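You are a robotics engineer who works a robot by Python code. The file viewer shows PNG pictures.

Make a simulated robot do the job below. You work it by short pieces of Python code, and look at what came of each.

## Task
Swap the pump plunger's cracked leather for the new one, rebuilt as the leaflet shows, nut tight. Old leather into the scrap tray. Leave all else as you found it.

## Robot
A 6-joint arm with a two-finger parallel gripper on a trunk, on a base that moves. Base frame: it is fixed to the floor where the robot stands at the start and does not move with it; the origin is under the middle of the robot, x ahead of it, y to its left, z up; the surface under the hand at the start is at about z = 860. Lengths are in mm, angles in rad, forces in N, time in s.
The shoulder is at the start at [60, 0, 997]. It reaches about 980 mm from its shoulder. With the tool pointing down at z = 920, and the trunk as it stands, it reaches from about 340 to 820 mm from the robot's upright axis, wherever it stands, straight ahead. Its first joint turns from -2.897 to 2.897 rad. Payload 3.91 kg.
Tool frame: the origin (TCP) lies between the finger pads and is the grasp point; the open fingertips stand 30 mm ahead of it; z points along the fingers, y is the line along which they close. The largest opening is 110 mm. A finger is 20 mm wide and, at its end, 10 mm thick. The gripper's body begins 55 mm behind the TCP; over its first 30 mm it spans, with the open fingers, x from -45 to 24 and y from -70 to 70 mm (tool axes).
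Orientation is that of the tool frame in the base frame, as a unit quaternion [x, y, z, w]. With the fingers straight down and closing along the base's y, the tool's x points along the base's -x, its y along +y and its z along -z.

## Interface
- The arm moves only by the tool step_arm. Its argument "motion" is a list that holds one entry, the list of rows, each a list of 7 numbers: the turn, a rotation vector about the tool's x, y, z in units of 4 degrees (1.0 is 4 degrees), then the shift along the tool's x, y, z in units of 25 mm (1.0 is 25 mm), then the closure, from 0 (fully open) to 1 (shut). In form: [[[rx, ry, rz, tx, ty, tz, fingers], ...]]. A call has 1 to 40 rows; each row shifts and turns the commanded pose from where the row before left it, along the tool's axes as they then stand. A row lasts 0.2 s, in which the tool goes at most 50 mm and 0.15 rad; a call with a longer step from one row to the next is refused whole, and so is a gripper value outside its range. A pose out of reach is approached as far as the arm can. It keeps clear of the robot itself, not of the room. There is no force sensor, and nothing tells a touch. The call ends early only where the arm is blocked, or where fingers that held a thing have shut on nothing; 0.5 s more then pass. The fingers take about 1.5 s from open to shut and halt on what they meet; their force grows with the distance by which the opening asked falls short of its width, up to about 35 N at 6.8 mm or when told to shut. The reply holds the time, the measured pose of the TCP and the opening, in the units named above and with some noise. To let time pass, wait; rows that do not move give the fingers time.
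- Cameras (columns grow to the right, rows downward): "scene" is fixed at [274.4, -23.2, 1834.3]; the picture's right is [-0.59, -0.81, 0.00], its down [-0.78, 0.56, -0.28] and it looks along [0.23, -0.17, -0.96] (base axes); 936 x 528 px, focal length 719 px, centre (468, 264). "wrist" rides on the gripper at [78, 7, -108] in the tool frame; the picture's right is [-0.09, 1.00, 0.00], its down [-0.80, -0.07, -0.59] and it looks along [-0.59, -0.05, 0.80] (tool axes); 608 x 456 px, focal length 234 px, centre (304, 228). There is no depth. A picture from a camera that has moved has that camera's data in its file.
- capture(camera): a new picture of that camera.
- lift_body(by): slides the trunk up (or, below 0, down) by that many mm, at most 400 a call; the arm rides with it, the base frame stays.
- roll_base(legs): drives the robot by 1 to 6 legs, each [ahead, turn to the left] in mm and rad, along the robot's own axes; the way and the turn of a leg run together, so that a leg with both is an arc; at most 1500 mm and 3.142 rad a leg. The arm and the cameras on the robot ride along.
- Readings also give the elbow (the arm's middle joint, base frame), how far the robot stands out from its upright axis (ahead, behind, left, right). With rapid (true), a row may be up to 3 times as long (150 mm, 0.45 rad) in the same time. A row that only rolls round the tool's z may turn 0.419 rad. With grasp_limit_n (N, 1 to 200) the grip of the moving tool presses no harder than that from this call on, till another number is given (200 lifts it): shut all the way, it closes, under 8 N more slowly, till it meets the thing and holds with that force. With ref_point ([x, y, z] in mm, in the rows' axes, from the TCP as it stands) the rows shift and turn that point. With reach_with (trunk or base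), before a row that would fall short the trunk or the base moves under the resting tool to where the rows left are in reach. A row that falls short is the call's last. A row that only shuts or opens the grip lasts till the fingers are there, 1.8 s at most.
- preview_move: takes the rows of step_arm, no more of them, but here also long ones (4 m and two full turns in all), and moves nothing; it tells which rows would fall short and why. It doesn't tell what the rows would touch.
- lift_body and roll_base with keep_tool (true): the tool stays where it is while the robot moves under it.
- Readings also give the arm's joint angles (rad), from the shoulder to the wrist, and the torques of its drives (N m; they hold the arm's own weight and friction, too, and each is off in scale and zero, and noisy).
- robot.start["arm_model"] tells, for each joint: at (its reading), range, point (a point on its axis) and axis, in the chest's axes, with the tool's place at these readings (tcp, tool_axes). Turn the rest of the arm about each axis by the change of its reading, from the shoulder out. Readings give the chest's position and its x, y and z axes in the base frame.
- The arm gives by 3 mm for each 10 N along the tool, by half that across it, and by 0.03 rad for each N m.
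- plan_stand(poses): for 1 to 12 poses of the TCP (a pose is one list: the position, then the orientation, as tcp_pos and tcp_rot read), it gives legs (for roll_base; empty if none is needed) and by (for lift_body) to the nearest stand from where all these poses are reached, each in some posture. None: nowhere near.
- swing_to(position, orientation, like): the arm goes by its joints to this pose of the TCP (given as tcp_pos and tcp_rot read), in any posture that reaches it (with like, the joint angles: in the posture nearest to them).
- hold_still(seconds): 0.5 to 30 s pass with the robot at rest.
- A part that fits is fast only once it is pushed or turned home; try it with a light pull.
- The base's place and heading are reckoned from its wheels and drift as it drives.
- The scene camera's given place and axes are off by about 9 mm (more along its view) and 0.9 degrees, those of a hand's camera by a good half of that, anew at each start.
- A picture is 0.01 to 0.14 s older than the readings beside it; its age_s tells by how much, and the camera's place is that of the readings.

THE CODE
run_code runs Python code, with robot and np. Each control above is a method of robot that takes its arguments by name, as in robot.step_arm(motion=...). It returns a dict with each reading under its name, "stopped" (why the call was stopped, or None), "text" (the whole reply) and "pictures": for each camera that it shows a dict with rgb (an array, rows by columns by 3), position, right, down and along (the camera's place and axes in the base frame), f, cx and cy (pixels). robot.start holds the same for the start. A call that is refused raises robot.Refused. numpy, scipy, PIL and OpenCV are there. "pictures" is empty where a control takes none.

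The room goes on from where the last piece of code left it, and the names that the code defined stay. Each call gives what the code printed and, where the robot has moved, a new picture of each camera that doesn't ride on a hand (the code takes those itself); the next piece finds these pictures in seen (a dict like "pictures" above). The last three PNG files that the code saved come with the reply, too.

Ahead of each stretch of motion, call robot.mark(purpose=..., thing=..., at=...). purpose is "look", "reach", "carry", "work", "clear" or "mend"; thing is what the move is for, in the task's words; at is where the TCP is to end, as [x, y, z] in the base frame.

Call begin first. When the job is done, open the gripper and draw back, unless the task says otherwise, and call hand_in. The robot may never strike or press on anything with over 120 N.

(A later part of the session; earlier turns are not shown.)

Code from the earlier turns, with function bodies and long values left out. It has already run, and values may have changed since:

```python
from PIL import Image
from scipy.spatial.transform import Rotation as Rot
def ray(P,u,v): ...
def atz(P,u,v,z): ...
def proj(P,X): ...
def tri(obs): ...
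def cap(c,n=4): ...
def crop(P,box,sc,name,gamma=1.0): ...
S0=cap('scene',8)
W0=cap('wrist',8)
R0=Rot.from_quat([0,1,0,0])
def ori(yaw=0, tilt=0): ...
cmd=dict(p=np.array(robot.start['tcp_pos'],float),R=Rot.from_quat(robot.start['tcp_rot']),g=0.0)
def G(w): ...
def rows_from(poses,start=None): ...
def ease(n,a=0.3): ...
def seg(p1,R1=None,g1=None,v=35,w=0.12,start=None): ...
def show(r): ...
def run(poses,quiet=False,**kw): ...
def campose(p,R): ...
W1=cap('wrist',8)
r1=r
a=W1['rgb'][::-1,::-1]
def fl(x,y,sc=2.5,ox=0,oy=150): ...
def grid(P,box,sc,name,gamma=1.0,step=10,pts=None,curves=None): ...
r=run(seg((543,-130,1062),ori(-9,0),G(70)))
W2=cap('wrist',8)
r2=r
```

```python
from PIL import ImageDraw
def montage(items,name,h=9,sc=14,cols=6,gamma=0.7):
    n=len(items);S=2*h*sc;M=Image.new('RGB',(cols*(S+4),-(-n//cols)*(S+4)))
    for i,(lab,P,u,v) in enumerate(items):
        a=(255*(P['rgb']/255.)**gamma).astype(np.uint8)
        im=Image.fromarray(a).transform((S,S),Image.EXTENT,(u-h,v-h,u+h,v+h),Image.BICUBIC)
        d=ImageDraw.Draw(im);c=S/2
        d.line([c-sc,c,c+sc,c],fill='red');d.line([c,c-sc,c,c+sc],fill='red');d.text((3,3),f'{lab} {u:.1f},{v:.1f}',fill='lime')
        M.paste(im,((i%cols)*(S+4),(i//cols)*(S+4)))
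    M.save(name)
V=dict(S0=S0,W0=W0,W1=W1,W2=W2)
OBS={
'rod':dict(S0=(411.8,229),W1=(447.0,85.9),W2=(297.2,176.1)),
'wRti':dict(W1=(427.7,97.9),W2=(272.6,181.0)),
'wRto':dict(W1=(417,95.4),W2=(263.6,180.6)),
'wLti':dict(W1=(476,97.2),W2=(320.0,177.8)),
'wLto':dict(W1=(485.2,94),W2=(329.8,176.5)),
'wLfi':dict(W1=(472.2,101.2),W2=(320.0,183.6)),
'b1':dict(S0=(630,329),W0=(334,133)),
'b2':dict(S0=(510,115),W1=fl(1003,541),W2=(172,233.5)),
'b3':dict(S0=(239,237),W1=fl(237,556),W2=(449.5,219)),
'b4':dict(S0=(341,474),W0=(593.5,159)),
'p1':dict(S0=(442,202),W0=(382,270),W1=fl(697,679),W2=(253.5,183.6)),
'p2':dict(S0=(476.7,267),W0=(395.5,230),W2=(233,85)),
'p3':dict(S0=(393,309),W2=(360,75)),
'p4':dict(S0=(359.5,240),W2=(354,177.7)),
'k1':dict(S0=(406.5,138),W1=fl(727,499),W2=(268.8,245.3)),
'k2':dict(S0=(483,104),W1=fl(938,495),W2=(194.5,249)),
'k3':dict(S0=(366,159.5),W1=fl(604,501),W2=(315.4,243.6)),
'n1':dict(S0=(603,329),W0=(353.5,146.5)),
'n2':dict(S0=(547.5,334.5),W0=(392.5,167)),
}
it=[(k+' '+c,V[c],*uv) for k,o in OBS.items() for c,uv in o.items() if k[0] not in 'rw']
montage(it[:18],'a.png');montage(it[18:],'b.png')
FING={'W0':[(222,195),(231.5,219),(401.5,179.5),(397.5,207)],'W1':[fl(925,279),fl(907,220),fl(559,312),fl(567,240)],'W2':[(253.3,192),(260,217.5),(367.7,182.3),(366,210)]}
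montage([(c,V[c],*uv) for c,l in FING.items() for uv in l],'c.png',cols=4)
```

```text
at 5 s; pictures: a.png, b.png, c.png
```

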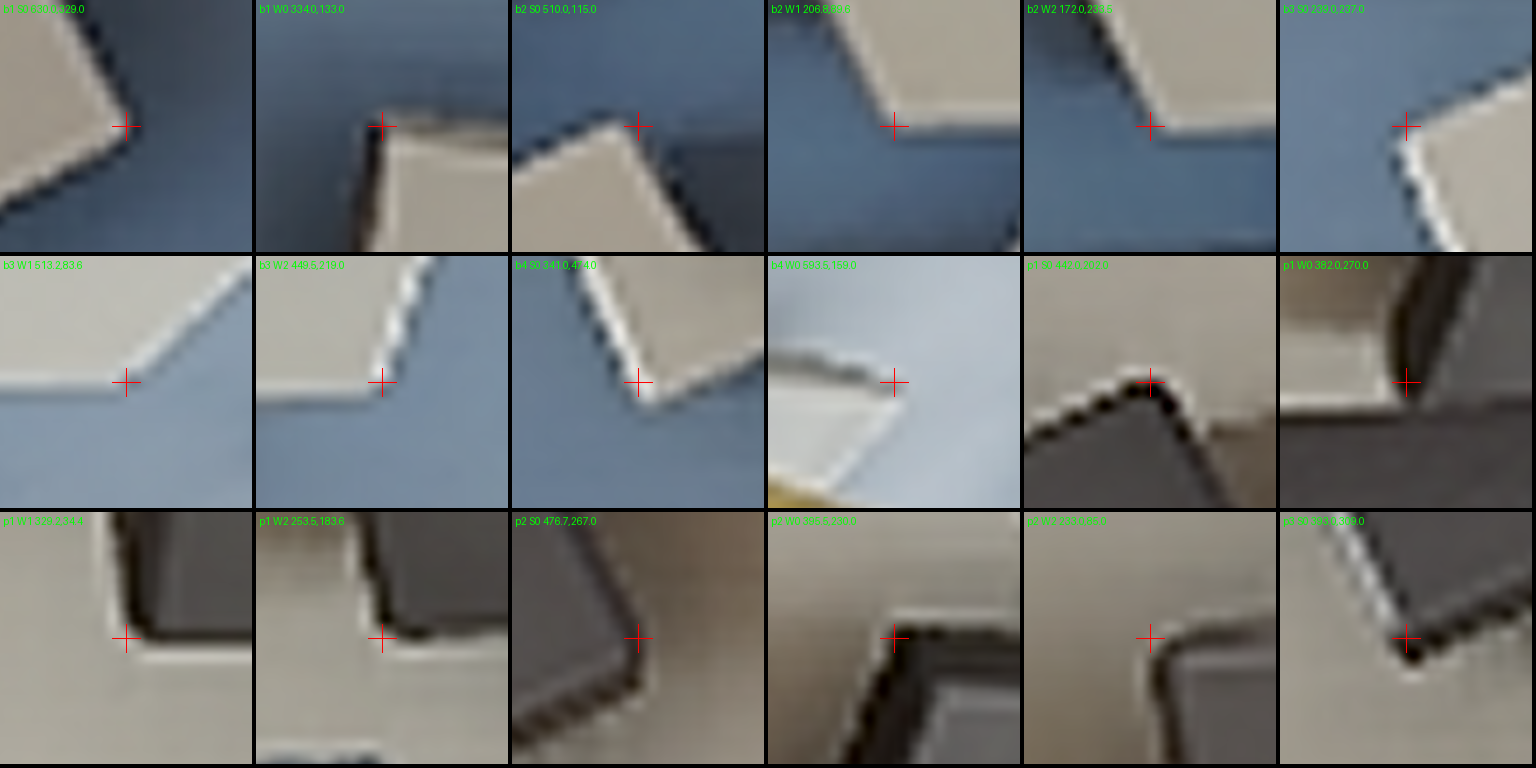

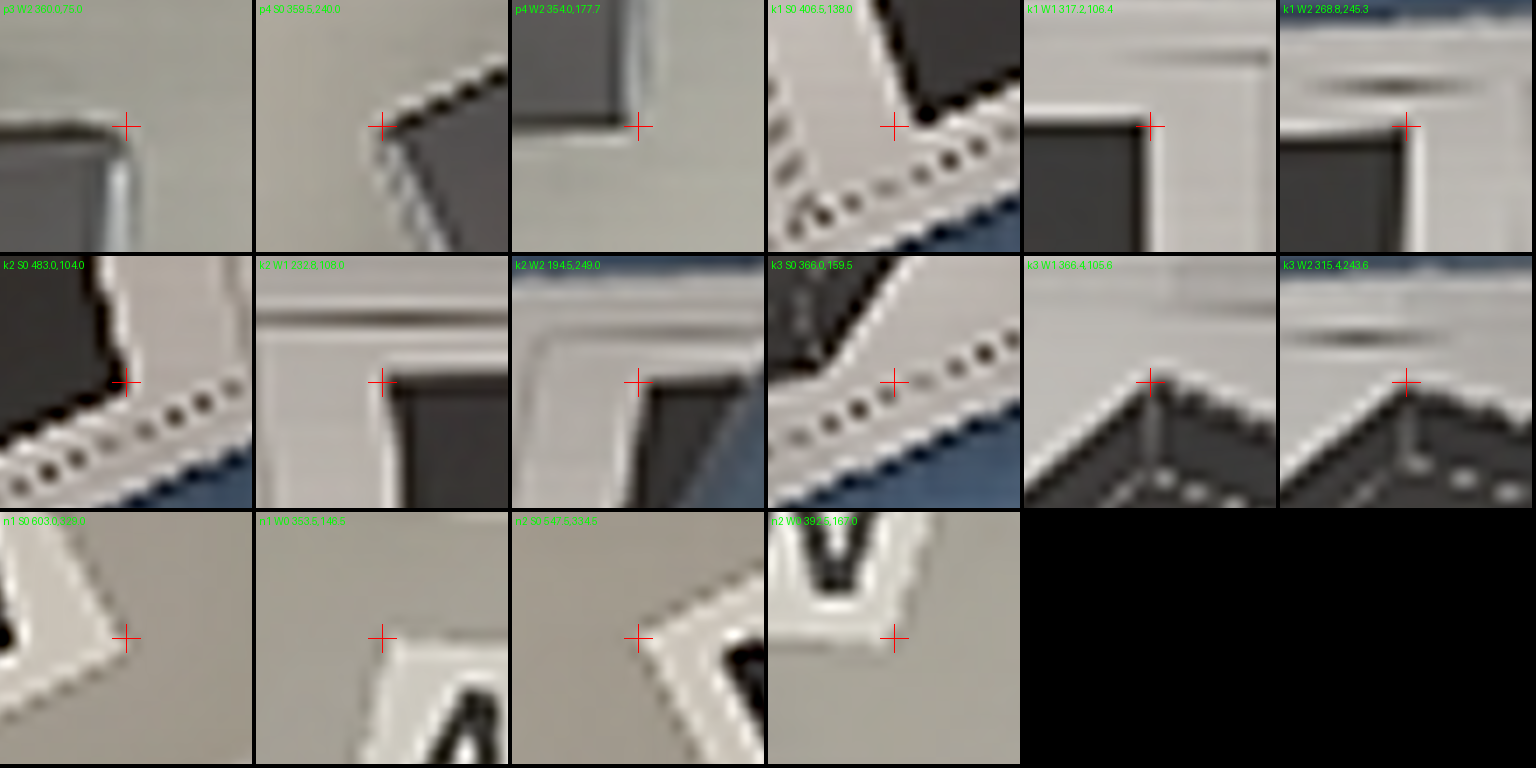

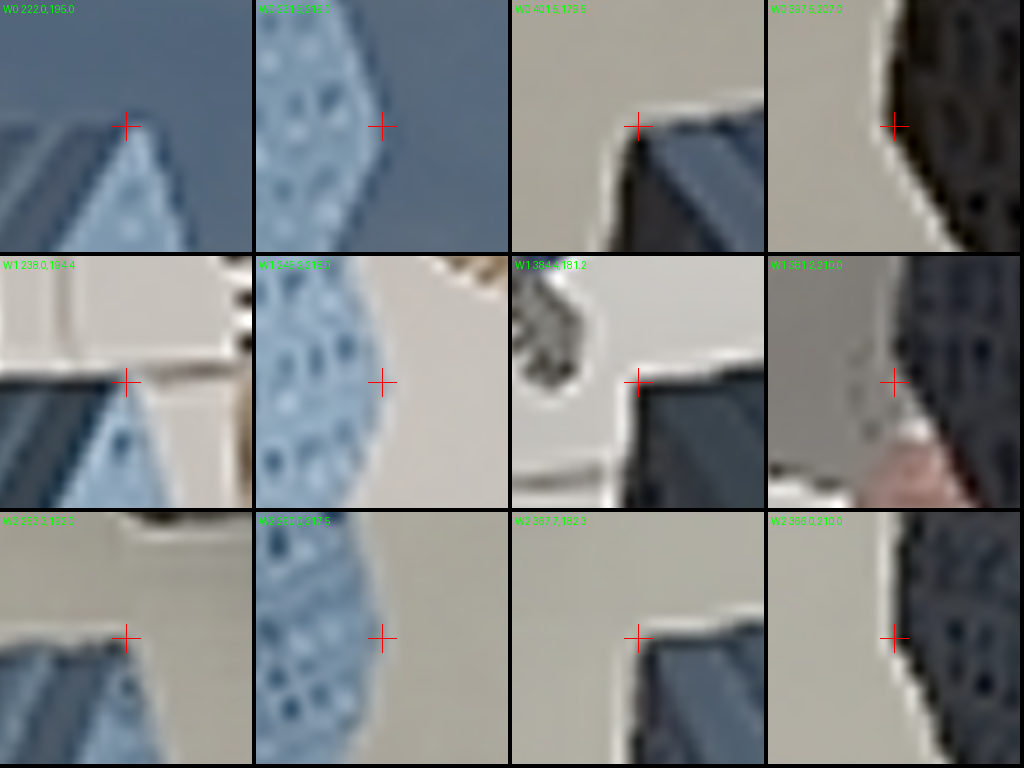

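```python
OBS.update({
'b1':dict(S0=(630.2,329.7),W0=(334,132.9)),
'b2':dict(S0=(508.8,114.4),W1=(206.6,89.9),W2=(172.3,234)),
'b3':dict(S0=(238.2,237.4),W1=(513.2,84.1),W2=(449.5,220)),
'b4':dict(S0=(341.3,475.8),W0=(594.7,160)),
'p1':dict(S0=(442.3,201.0),W1=(329.5,34.6),W2=(253.4,184)),
'p2':dict(S0=(477.3,267.8),W0=(396.8,232.3),W2=(233,85.6)),
'p3':dict(S0=(391.8,308.2),W2=(360.0,75.7)),
'p4':dict(S0=(359.0,240.2),W2=(354,178)),
'k1':dict(S0=(408.3,138.4),W1=(317.1,106.1),W2=(268.8,245.5)),
'k2':dict(S0=(483.2,104.5),W1=(232.9,107.6),W2=(195,248.9)),
'k3':dict(S0=(361.2,158.8),W1=(366.6,105.3),W2=(315.4,243.7)),
'n1':dict(S0=(603,329.7),W0=(353.9,146.4)),
'n2':dict(S0=(547.5,334.3),W0=(392.5,167.7)),
})
FING={'W0':[(223,195),(231.3,219.3),(401,179.5),(397.3,207)],'W1':[(238.2,194),(245.4,218.5),(384.2,181.2),(381.3,208.5)],'W2':[(253.3,192.2),(259.8,217.8),(367.8,182.3),(366,209.8)]}
GW={'W0':109.9,'W1':89.8,'W2':69.8}
# nominal hand-eye from the pictures' data
def he(P,r):
    R=Rot.from_quat(r['tcp_rot']);return R.inv().apply(P['position']-np.array(r['tcp_pos'])),R.inv().apply(np.array([P['right'],P['down'],P['along']]))
hs=[]
for i in range(12):
    c=robot.capture(camera='wrist');hs.append(he(c['pictures']['wrist'],c))
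    if i<4: print(c['tcp_pos'],c['tcp_rot'],c['pictures']['wrist']['position'],c['robot x, y, heading'],c['joint torques'])
HP=np.mean([h[0] for h in hs],0);HR=Rot.from_matrix(np.mean([h[1] for h in hs],0).T)
print(HP,np.std([h[0] for h in hs],0));print(np.array2string(HR.as_matrix().T,precision=4))
for P,r in((W0,robot.start),(W1,r1),(W2,r2)):print(he(P,r)[0],np.array2string(he(P,r)[1].ravel(),precision=4))
def camR(P): return Rot.from_matrix(np.array([P['right'],P['down'],P['along']]).T)
def toolof(P):
    R=camR(P)*HR.inv();return P['position']-R.apply(HP),R
def corr(P,x):
    R=camR(P);Q=dict(P);Q['position']=P['position']+R.apply(x[:3]);M=(R*Rot.from_rotvec(np.radians(x[3:6]))).as_matrix()
    Q['right'],Q['down'],Q['along']=M.T;return Q
from scipy.optimize import least_squares
def BA(fsig=1e-4,zsig=0.5,verbose=True):
    names=list(OBS);X0=np.array([tri([(V[c],*uv) for c,uv in OBS[k].items()])[0] for k in names])
    wv=[c for c in V if c[0]=='W']
    def cams(x):
        C={}
        for c in V:
            C[c]=corr(V[c],x[:6] if c[0]=='W' else x[6:12])
            if c[0]=='W':
                j=16+6*wv.index(c);C[c]=corr(C[c],x[j:j+6]);C[c]['f']=V[c]['f']*(1+x[15])
        return C
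    n0=16+6*len(wv)
    def res(x,det=False):
        C=cams(x);X=x[n0:].reshape(-1,3);out=[];D={}
        for k,Xk in zip(names,X):
            for c,uv in OBS[k].items(): e=proj(C[c],Xk)-uv;out+=list(e/0.35);D[k+c]=e
        for c,l in FING.items():
            p,R=toolof(V[c]);h=GW[c]/2+x[13];Cc=corr(V[c],x[:6]);Cc['f']=C[c]['f']
            for uv,t in zip(l,[(x[12],-h,x[14]),(-x[12],-h,x[14]),(x[12],h,x[14]),(-x[12],h,x[14])]):
                e=proj(Cc,p+R.apply(t))-uv;out+=list(e/0.5);D['F'+c+str(uv)]=e
        zb=[X[names.index(k)][2] for k in('b1','b2','b3','b4','n1','n2')];out+=list((np.array(zb)-np.mean(zb))/0.4)
        zb=[X[names.index(k)][2] for k in('p1','p2','p3','p4')];out+=list((np.array(zb)-np.mean(zb))/0.4)
        out+=list(x[:3]/[3,3,5])+list(x[3:6]/.4)+list(x[6:9]/[6,6,12])+list(x[9:12]/.7)+[(x[12]-10)/1,x[13]/1,(x[14]-30)/zsig,x[15]/fsig]
        out+=list((x[16:n0].reshape(-1,6)/[.25,.25,.25,.05,.05,.05]).ravel())
        return D if det else np.array(out)
    x0=np.r_[np.zeros(12),10,0,30,0,np.zeros(6*len(wv)),X0.ravel()]
    s=least_squares(res,x0,loss='soft_l1',x_scale='jac');x=s.x
    sd=np.sqrt(np.diag(np.linalg.inv(s.jac.T@s.jac)))
    print('cost',s.cost,'n',len(s.fun)-len(x));print('he',x[:6],sd[:6]);print('sc',x[6:12]);print('fing',x[12:15],'f',round(x[15],4))
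    PT=dict(zip(names,x[n0:].reshape(-1,3)))
    if verbose:
        for k,sdk in zip(names,sd[n0:].reshape(-1,3)):print(k,PT[k],sdk)
        print({k:e for k,e in res(x,True).items() if np.abs(e).max()>0.6})
    else: print(PT['rod'],PT['b2'])
    return x,PT
xc,PT=BA()
_=BA(fsig=0.02,verbose=False);_=BA(zsig=5,verbose=False)
```

```text
Traceback (most recent call last):
  File "code8", line 24, in <module>
    c=robot.capture(camera='wrist');hs.append(he(c['pictures']['wrist'],c))
                                              ~~^^^^^^^^^^^^^^^^^^^^^^^^^^
  File "code8", line 21, in he
    R=Rot.from_quat(r['tcp_rot']);return R.inv().apply(P['position']-np.array(r['tcp_pos'])),R.inv().apply(np.array([P['right'],P['down'],P['along']]))
                    ~^^^^^^^^^^^
KeyError: 'tcp_rot'
at 5 s; pictures: none, as the robot has not moved
```

```python
print(c.keys(),c['text'],r2['pictures'].keys())
for i in range(3):
    c=robot.capture(camera='wrist')['pictures']['wrist'];print(c['position'],np.array2string(c['along'],precision=4))
hs=[he(P,r) for P,r in((W0,robot.start),(W1,r1),(W2,r2))]
HP=np.mean([h[0] for h in hs],0);HR=Rot.from_matrix(np.mean([h[1] for h in hs],0).T)
for h in hs:print(h[0],np.array2string(h[1].ravel(),precision=4))
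def camR(P): return Rot.from_matrix(np.array([P['right'],P['down'],P['along']]).T)
def toolof(P):
    R=camR(P)*HR.inv();return P['position']-R.apply(HP),R
def corr(P,x):
    R=camR(P);Q=dict(P);Q['position']=P['position']+R.apply(x[:3]);M=(R*Rot.from_rotvec(np.radians(x[3:6]))).as_matrix()
    Q['right'],Q['down'],Q['along']=M.T;return Q
from scipy.optimize import least_squares
def BA(fsig=1e-4,zsig=0.5,verbose=True):
    names=list(OBS);X0=np.array([tri([(V[c],*uv) for c,uv in OBS[k].items()])[0] for k in names])
    wv=[c for c in V if c[0]=='W']
    def cams(x):
        C={}
        for c in V:
            C[c]=corr(V[c],x[:6] if c[0]=='W' else x[6:12])
            if c[0]=='W':
                j=16+6*wv.index(c);C[c]=corr(C[c],x[j:j+6]);C[c]['f']=V[c]['f']*(1+x[15])
        return C
    n0=16+6*len(wv)
    def res(x,det=False):
        C=cams(x);X=x[n0:].reshape(-1,3);out=[];D={}
        for k,Xk in zip(names,X):
            for c,uv in OBS[k].items(): e=proj(C[c],Xk)-uv;out+=list(e/0.35);D[k+c]=e
        for c,l in FING.items():
            p,R=toolof(V[c]);h=GW[c]/2+x[13];Cc=corr(V[c],x[:6]);Cc['f']=C[c]['f']
            for uv,t in zip(l,[(x[12],-h,x[14]),(-x[12],-h,x[14]),(x[12],h,x[14]),(-x[12],h,x[14])]):
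                e=proj(Cc,p+R.apply(t))-uv;out+=list(e/0.5);D['F'+c+str(uv)]=e
        zb=[X[names.index(k)][2] for k in('b1','b2','b3','b4','n1','n2')];out+=list((np.array(zb)-np.mean(zb))/0.4)
        zb=[X[names.index(k)][2] for k in('p1','p2','p3','p4')];out+=list((np.array(zb)-np.mean(zb))/0.4)
        out+=list(x[:3]/[3,3,5])+list(x[3:6]/.4)+list(x[6:9]/[6,6,12])+list(x[9:12]/.7)+[(x[12]-10)/1,x[13]/1,(x[14]-30)/zsig,x[15]/fsig]
        out+=list((x[16:n0].reshape(-1,6)/[.25,.25,.25,.05,.05,.05]).ravel())
        return D if det else np.array(out)
    x0=np.r_[np.zeros(12),10,0,30,0,np.zeros(6*len(wv)),X0.ravel()]
    s=least_squares(res,x0,loss='soft_l1',x_scale='jac',max_nfev=60);x=s.x
    sd=np.sqrt(np.diag(np.linalg.inv(s.jac.T@s.jac)))
    print('cost',s.cost,'n',len(s.fun)-len(x));print('he',x[:6],sd[:6]);print('sc',x[6:12]);print('fing',x[12:15],'f',round(x[15],4))
    PT=dict(zip(names,x[n0:].reshape(-1,3)))
    if verbose:
        for k,sdk in zip(names,sd[n0:].reshape(-1,3)):print(k,PT[k],sdk)
        print({k:e for k,e in res(x,True).items() if np.abs(e).max()>0.6})
    else: print(PT['rod'],PT['b2'])
    return x,PT
xc,PT=BA()
_=BA(fsig=0.02,verbose=False);_=BA(zsig=5,verbose=False)
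```

```text
dict_keys(['stopped', 'text', 'taken', 'pictures']) taken dict_keys([])
[ 466.5 -111.6 1169.6] [ 0.5737 -0.1459 -0.806 ]
[ 466.5 -111.6 1169.6] [ 0.5737 -0.1459 -0.806 ]
[ 466.5 -111.6 1169.6] [ 0.5737 -0.1459 -0.806 ]
[  78.38    5.7  -107.96] [-0.0878  0.9961 -0.0007 -0.8017 -0.0711 -0.5935 -0.5913 -0.0515  0.8048]
[  79.6     6.72 -109.2 ] [-0.0879  0.9961 -0.0027 -0.8018 -0.0724 -0.5932 -0.5911 -0.0499  0.805 ]
[  79.43    6.57 -107.4 ] [-0.0902  0.9959  0.0003 -0.8027 -0.0726 -0.5919 -0.5895 -0.0537  0.806 ]
cost 17.89861392509186 n 69
he [-2.95 -0.99  6.35 -0.17 -0.42  0.05] [0.34 0.67 0.68 0.24 0.11 0.08]
sc [ 1.6   3.28 -1.16 -0.57  0.37  1.16]
fing [ 9.75  0.97 30.1 ] f -0.0
rod [ 538.19 -139.56  998.75] [0.62 0.34 0.65]
wRti [ 532.61 -155.88 1009.92] [0.6  0.31 0.61]
wRto [ 531.61 -162.66 1007.66] [0.61 0.31 0.61]
wLti [ 538.83 -122.79 1010.03] [0.64 0.37 0.67]
wLto [ 540.52 -115.77 1007.54] [0.6  0.37 0.66]
wLfi [ 542.65 -123.41 1010.17] [0.66 0.37 0.69]
b1 [ 282.73 -308.69  873.46] [1.08 0.91 1.34]
b2 [ 636.23 -375.79  873.57] [1.3  1.02 1.29]
b3 [715.18  44.74 873.61] [1.25 0.98 1.31]
b4 [362.84 110.81 873.54] [0.94 1.16 1.35]
p1 [ 581.   -213.02  888.37] [1.01 0.54 1.19]
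p2 [ 474.1  -192.93  888.17] [0.88 0.54 1.22]
p3 [498.09 -67.32 888.35] [0.86 0.65 1.26]
p4 [604.6  -87.03 888.34] [1.01 0.62 1.26]
k1 [ 692.37 -233.74  878.62] [1.48 0.72 1.69]
k2 [ 670.76 -354.58  876.94] [1.54 1.12 1.74]
k3 [ 707.36 -160.53  878.33] [1.46 0.64 1.67]
n1 [ 305.43 -278.67  873.63] [1.02 0.66 1.3 ]
n2 [ 346.08 -214.44  873.77] [1.02 0.81 1.34]
{'FW0(397.3, 207)': array([-0.66,  0.13])}
cost 17.21525928211297 n 69
he [-2.94 -0.93  7.09 -0.15 -0.42  0.04] [0.33 0.66 0.92 0.24 0.11 0.08]
sc [ 1.08  2.16 -2.   -0.64  0.41  1.15]
fing [ 9.74  0.92 30.05] f -0.0041
[ 538.14 -139.55  998.89] [ 635.86 -375.79  873.74]
cost 17.715290304331255 n 69
he [-3.01 -1.34  6.31 -0.15 -0.4   0.05] [0.35 0.88 0.68 0.24 0.11 0.08]
sc [ 1.88  3.04 -1.22 -0.6   0.36  1.16]
fing [ 9.8   1.18 30.94] f -0.0
[ 537.92 -139.51  998.41] [ 635.89 -375.64  873.25]
at 5 s; pictures: none, as the robot has not moved
```

```python
HP=np.array([78.3,6.9,-107.8])
xc,PT=BA(verbose=False)
def CW(P): return corr(P,xc[:6])
def CS(P): return corr(P,xc[6:12])
for P in (W0,W1,W2): p,R=toolof(P);print(p,(R*R0.inv()).as_euler('ZYX',degrees=True))
AX=PT['rod'][:2].copy()
def circ(c,r,z,n=72): 
    a=np.linspace(0,2*np.pi,n,endpoint=False);return np.c_[c[0]+r*np.cos(a),c[1]+r*np.sin(a),np.full(n,z)]
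def fitcirc(obs,c=None,r0=20,z0=980,r=None,z=None,c0=None):
    def un(x): return (x[:2] if c is None else c),(x[2] if r is None else r),(x[3] if z is None else z)
    def f(x):
        cc,rr,zz=un(x);return [np.linalg.norm(atz(P,u,v,zz)[:2]-cc)-rr for P,l in obs for u,v in l]
    s=least_squares(f,np.r_[AX if c0 is None else c0,r0,z0]);return (*un(s.x),np.std(s.fun))
C1,C2=CW(W1),CW(W2)
def g1(l): return [(385+x/10,y/10) for x,y in l]
def g2(l): return [(220+x/7,120+y/7) for x,y in l]
print('hub top',fitcirc([(C1,g1([(700,760),(778,810),(540,968),(474,925),(600,783),(680,922)])),(C2,g2([(542,320),(622,395),(542,474),(461,395)]))],c=AX))
print('hub bot',fitcirc([(C1,g1([(680,585),(750,610),(560,620),(490,680)])),(C2,g2([(545,268),(600,287),(485,293)]))],c=AX,r0=10))
print('washer top',fitcirc([(C1,g1([(800,422),(900,450),(938,530),(905,640),(600,463),(450,555)])),(C2,g2([(545,505),(680,440),(420,452)]))],c=AX))
print('washer bot',fitcirc([(C1,g1([(780,326),(880,352),(600,362),(400,480),(300,600)])),(C2,g2([(548,147),(640,175),(440,190)]))],c=AX))
print('rim inner',fitcirc([(C1,g1([(790,62),(930,115),(965,230),(600,110),(400,230),(230,410)])),(C2,g2([(550,77),(738,240),(364,240),(680,130),(430,122)]))],c=AX))
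print('rim outer',fitcirc([(C1,g1([(1028,200),(985,340),(220,757),(140,690),(600,60),(400,192)])),(C2,g2([(772,280),(326,280)]))],c=AX))
print('boss bot',fitcirc([(C1,g1([(610,198),(690,235),(500,232),(420,290)]))],c=AX,r0=11,z0=950))
print('wing low',tri([(C1,*g1([(968,803)])[0]),(C2,*g2([(765,362)])[0])]))
```

```text
cost 17.59826447463584 n 69
he [-3.62 -1.33  6.09 -0.13 -0.41  0.05] [0.33 0.66 0.67 0.23 0.11 0.08]
sc [ 2.28  2.73 -1.24 -0.62  0.37  1.16]
fing [ 9.72  0.82 30.09] f -0.0
[ 537.65 -140.08  998.41] [ 635.51 -376.18  873.32]
[ 258.1  -348.17 1143.42] [ 0.05 -0.16 -0.02]
[ 509.23 -237.01 1095.21] [ -4.   -42.85   0.04]
[ 542.54 -130.98 1061.71] [-9.15  0.08 -0.07]
hub top (array([ 537.65, -140.08]), np.float64(9.029807287119322), np.float64(999.1678920311771), np.float64(0.3331109720596599))
hub bot (array([ 537.65, -140.08]), np.float64(9.554086338145593), np.float64(986.4443341687439), np.float64(0.2811126479173865))
washer top (array([ 537.65, -140.08]), np.float64(20.00530284526489), np.float64(985.5107551326554), np.float64(0.17239141346101242))
washer bot (array([ 537.65, -140.08]), np.float64(19.84455641389457), np.float64(977.9272413426381), np.float64(0.3246666318260674))
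rim inner (array([ 537.65, -140.08]), np.float64(24.05937226607108), np.float64(964.466814948809), np.float64(0.4956744201190956))
rim outer (array([ 537.65, -140.08]), np.float64(27.751496766811197), np.float64(965.5323893622764), np.float64(0.28101437637426013))
boss bot (array([ 537.65, -140.08]), np.float64(10.910385858244718), np.float64(956.6506188077633), np.float64(0.12576103072094952))
wing low (array([ 541.2 , -115.71,  995.63]), [0.21, 0.21])
at 5 s; pictures: none, as the robot has not moved
```

```python
cmd['p']=cmd['p']+[-0.45,-1.0,-0.3]
ZN=1019.3
robot.mark(purpose='reach',thing='wing nut',at=[AX[0],AX[1],ZN])
r=run(seg((*AX,ZN),ori(-10.7),G(62),v=15))
W3=cap('wrist',6);C3=CW(W3)
def rel(P,u,v,z):
    p,R=toolof(P);X=atz(CW(P),u,v,z);return X,R.inv().apply(X-p)
p,R=toolof(W3);print(p,(R*R0.inv()).as_euler('ZYX',degrees=True))
grid(W3,(240,160,390,290),8,'a.png',0.6,pts=proj(C3,[PT[k] for k in('rod','wRti','wRto','wLti','wLto','wLfi')]),curves=[proj(C3,circ(AX,20,985.5)),proj(C3,circ(AX,4,998.4,24))])
```

```text
t 6.1 pos [538.1, -140.9, 1018.8] err [ 0.45 -0.82 -0.5 ] ypr [-10.67   0.23  -0.02] rerr [0.02 0.23 0.03] w 62.1 stop None
   q [0.286, 0.302, 0.0, 1.768, 0.0, 1.075, -0.101] tau [0.48, -18.74, 0.22, -7.57, -0.26, 0.07, 0.17]
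[ 538.08 -141.57 1018.6 ] [-10.62   0.15  -0.06]
at 6 s; pictures: scene, a.png
```

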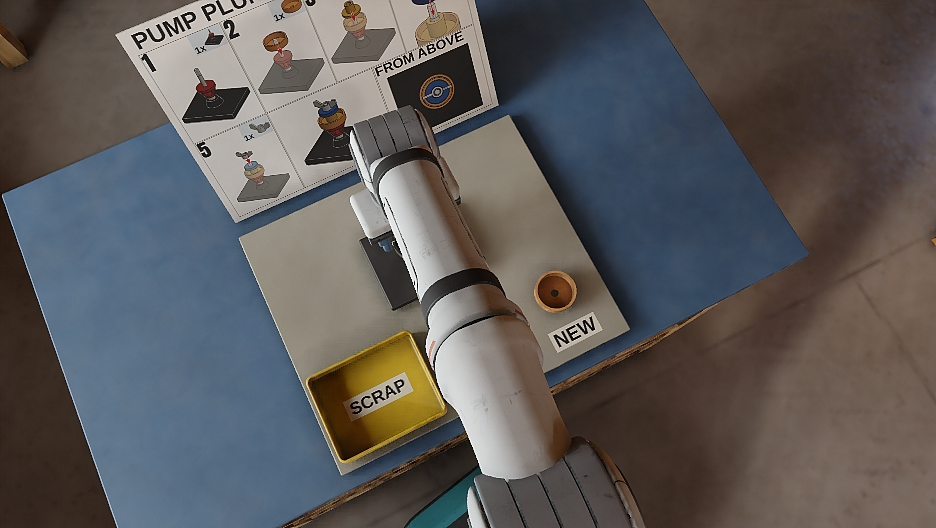

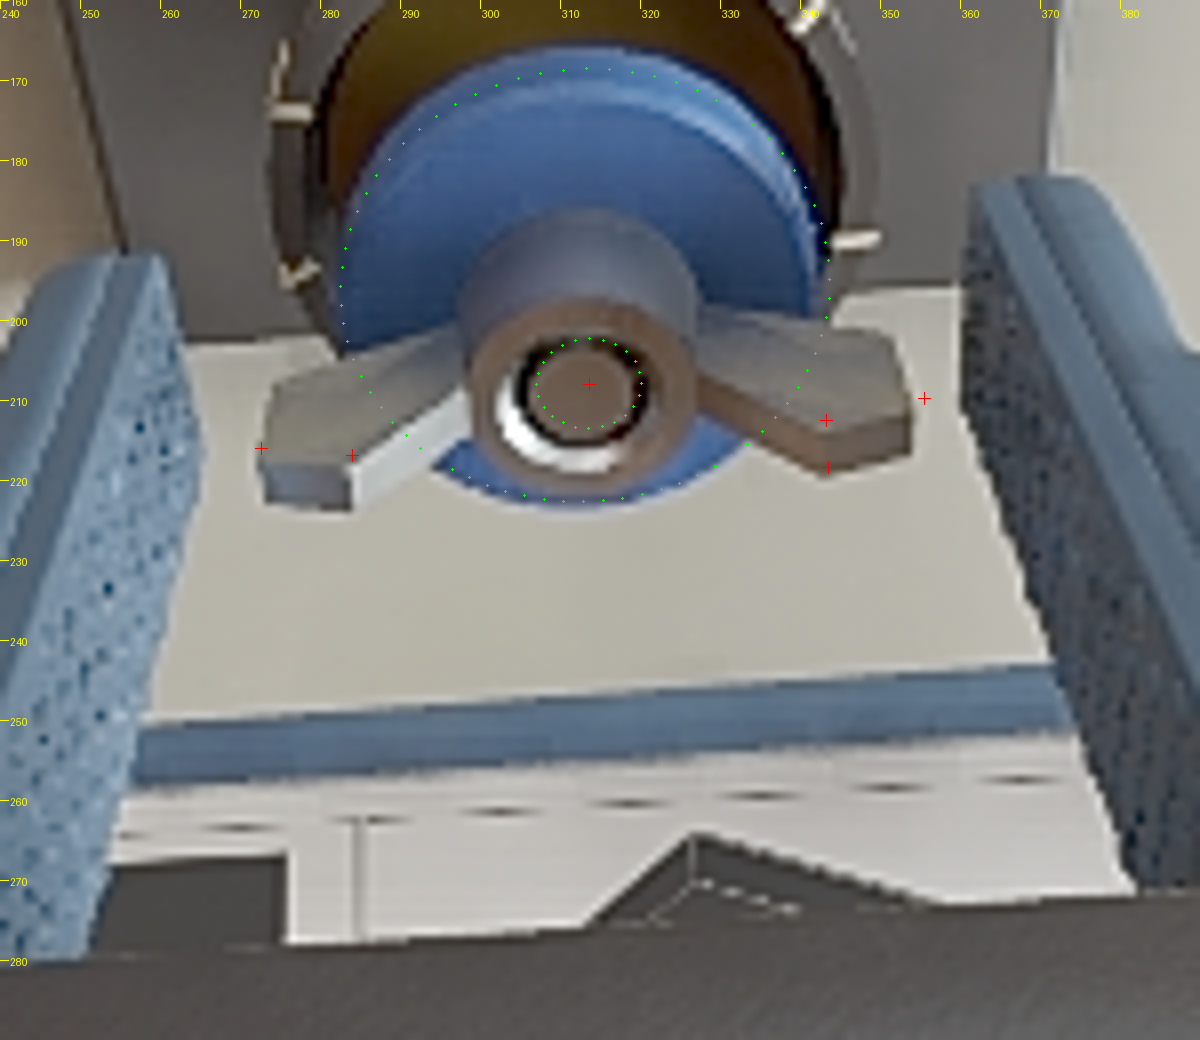

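```python
X,t=rel(W3,312.6,209,998.4);print(X,t)
robot.mark(purpose='work',thing='wing nut',at=[AX[0],AX[1],ZN])
NC=AX+[0.1,0.8]
r=run([(np.r_[NC,ZN],ori(-10.7),G(62)),(np.r_[NC,ZN],ori(-10.7),1.0)])
def turn(y0,y1,z0,z1,g=1.0,step=16,c=None):
    c=NC if c is None else c
    n=1
    while np.max(np.diff(np.r_[0,ease(n,0.2)]))*abs(y1-y0)>step:n+=1
    return [(np.r_[c,z0+(z1-z0)*k],ori(y0+(y1-y0)*k),g) for k in ease(n,0.2)]
if r['grip_width']>40:
    r=run(turn(-10.7,25,ZN,ZN+0.3,step=8))
W4=cap('wrist',4);C4=CW(W4)
grid(W4,(180,60,450,290),5,'a.png',0.6,pts=proj(C4,[PT[k] for k in('rod','p1','p2','p3','p4')]),curves=[proj(C4,circ(AX,20,985.5))])
```

```text
[ 538.14 -140.87  998.4 ] [ 0.02  0.72 20.2 ]
t 7.6 pos [536.4, -139.6, 1019.2] err [-1.35 -0.32 -0.1 ] ypr [-10.67   0.22  -0.14] rerr [-0.09  0.24  0.03] w 46.6 stop None
   q [0.283, 0.302, 0.0, 1.768, -0.002, 1.075, -0.098] tau [0.77, -17.76, 0.32, -7.78, -0.18, 0.1, 0.12]
t 9.1 pos [536.5, -139.8, 1019.3] err [-1.25 -0.52 -0.3 ] ypr [24.82  0.22  0.05] rerr [-0.05  0.22 -0.18] w 46.6 stop None
   q [0.283, 0.3, 0.0, 1.768, -0.005, 1.075, -0.714] tau [-1.04, -19.4, 0.26, -8.62, 0.2, -0.25, 0.05]
at 9 s; pictures: scene, a.png
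```

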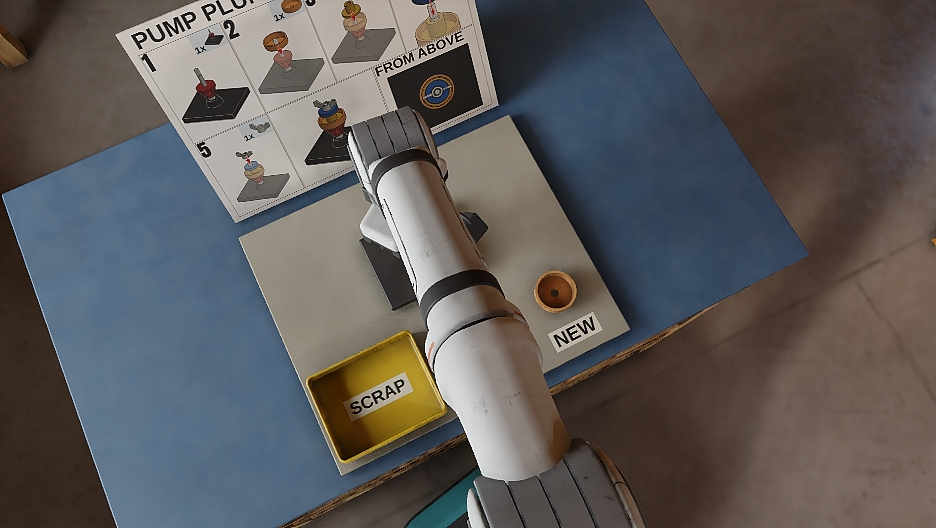

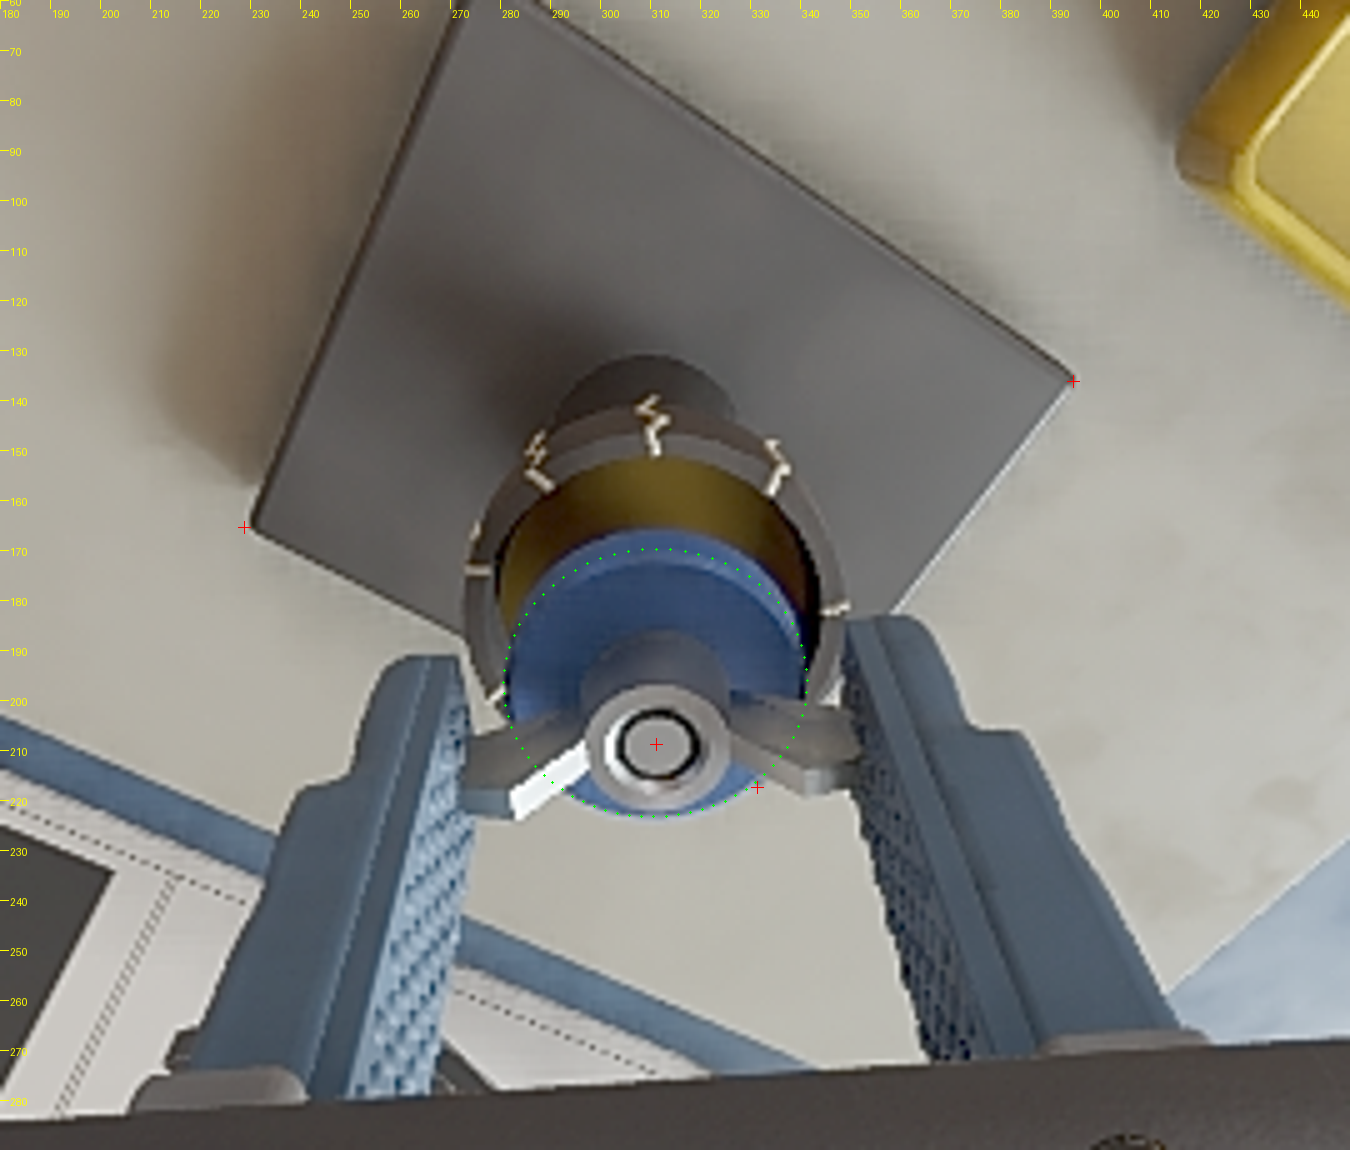

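```python
r=run(turn(25,150,ZN+0.3,ZN+1.8,step=20))
W5=cap('wrist',4);C5=CW(W5)
def tp(P):
    p,R=toolof(P);print('tool',p,(R*R0.inv()).as_euler('ZYX',degrees=True))
tp(W4);tp(W5)
grid(W5,(0,0,608,290),2.5,'a.png',0.6,step=50,pts=proj(C5,[PT[k] for k in('rod','p1','p2','p3','p4','b1','b4','n1','n2')]))
grid(W5,(250,160,380,250),10,'b.png',0.6,pts=proj(C5,[PT['rod']]),curves=[proj(C5,circ(AX,20,985.5))])
```

```text
t 11.1 pos [538.1, -139.4, 1018.8] err [ 0.35 -0.12 -2.3 ] ypr [149.98   0.11  -0.03] rerr [-0.03 -0.11 -0.02] w 46.6 stop None
   q [0.284, 0.298, 0.0, 1.77, 0.0, 1.073, -2.902] tau [0.09, -21.22, 0.18, -8.69, -0.06, 0.64, 0.07]
tool [ 537.43 -140.07 1019.22] [24.86  0.15 -0.18]
tool [ 536.77 -140.31 1020.79] [150.06  -0.14   0.  ]
at 11 s; pictures: scene, a.png, b.png
```

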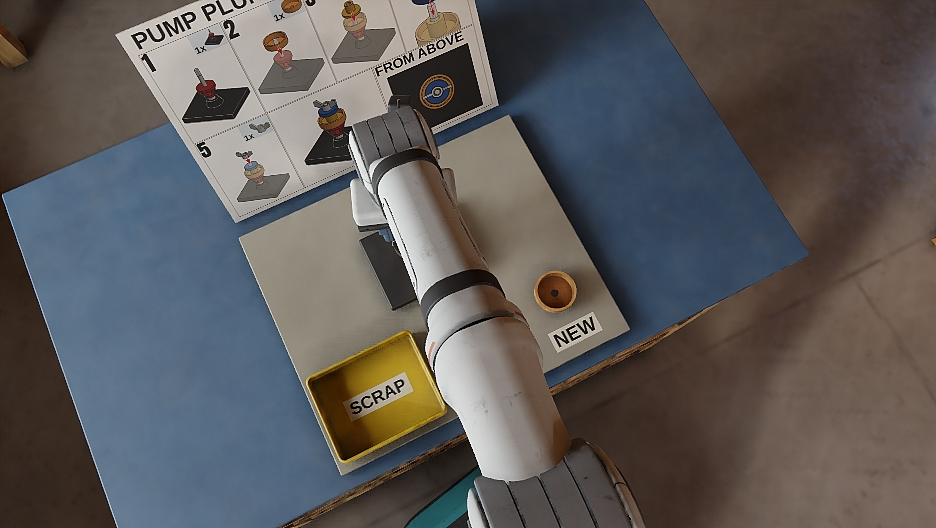

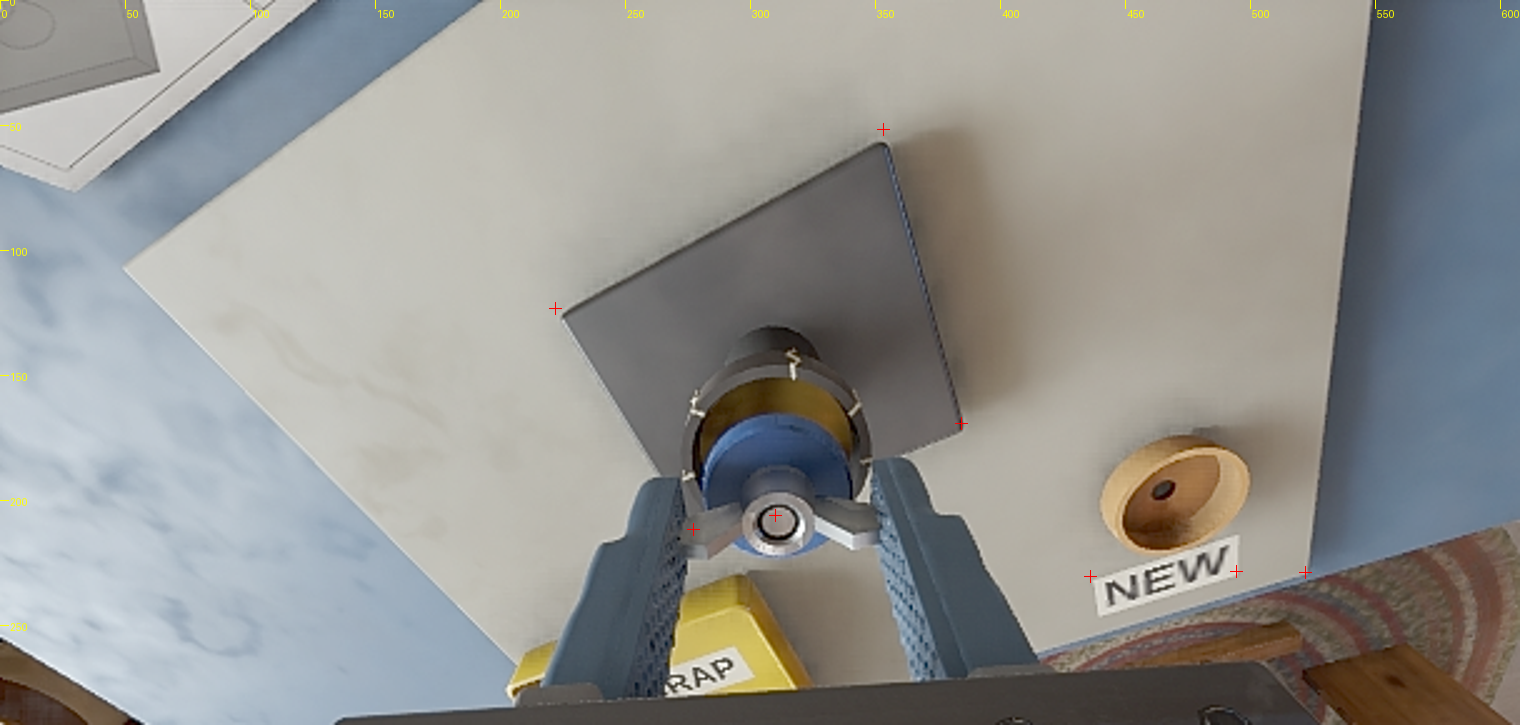

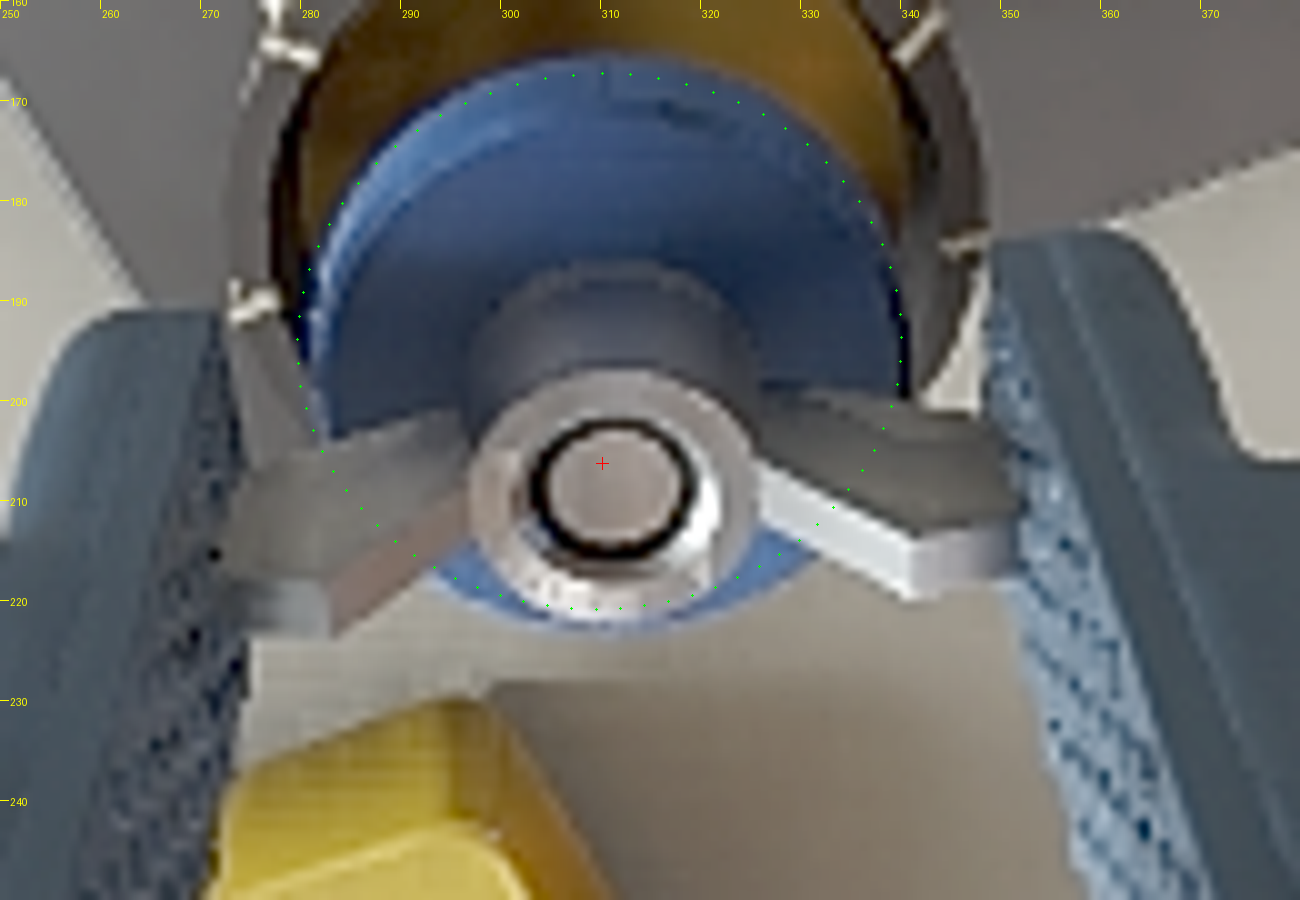

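```python
V.update(W3=W3,W4=W4,W5=W5)
add={'rod':dict(W3=(312.6,209),W4=(311.3,209),W5=(311.2,208.5)),
'p1':dict(W4=(229.3,165.5),W5=(354.6,56.3)),'p4':dict(W5=(224,127)),'p2':dict(W5=(385.6,171.8),W4=tuple(proj(C4,PT['p2']))),'p3':dict(W4=(395.5,135.6)),
'b3':dict(W5=(49.3,107.3),W3=tuple(proj(C3,PT['b3']))),'b2':dict(W3=tuple(proj(C3,PT['b2'])),W4=tuple(proj(C4,PT['b2']))),'b1':dict(W5=(523.3,230.5)),'n1':dict(W5=(496,230.5)),'n2':dict(W5=(437,233)),
'k1':dict(W3=(275.8,266.2)),'k3':dict(W3=(326.8,263.7))}
montage([(k+' '+c,V[c],*uv) for k,o in add.items() for c,uv in o.items()],'a.png')
```

```text
at 11 s; pictures: a.png
```

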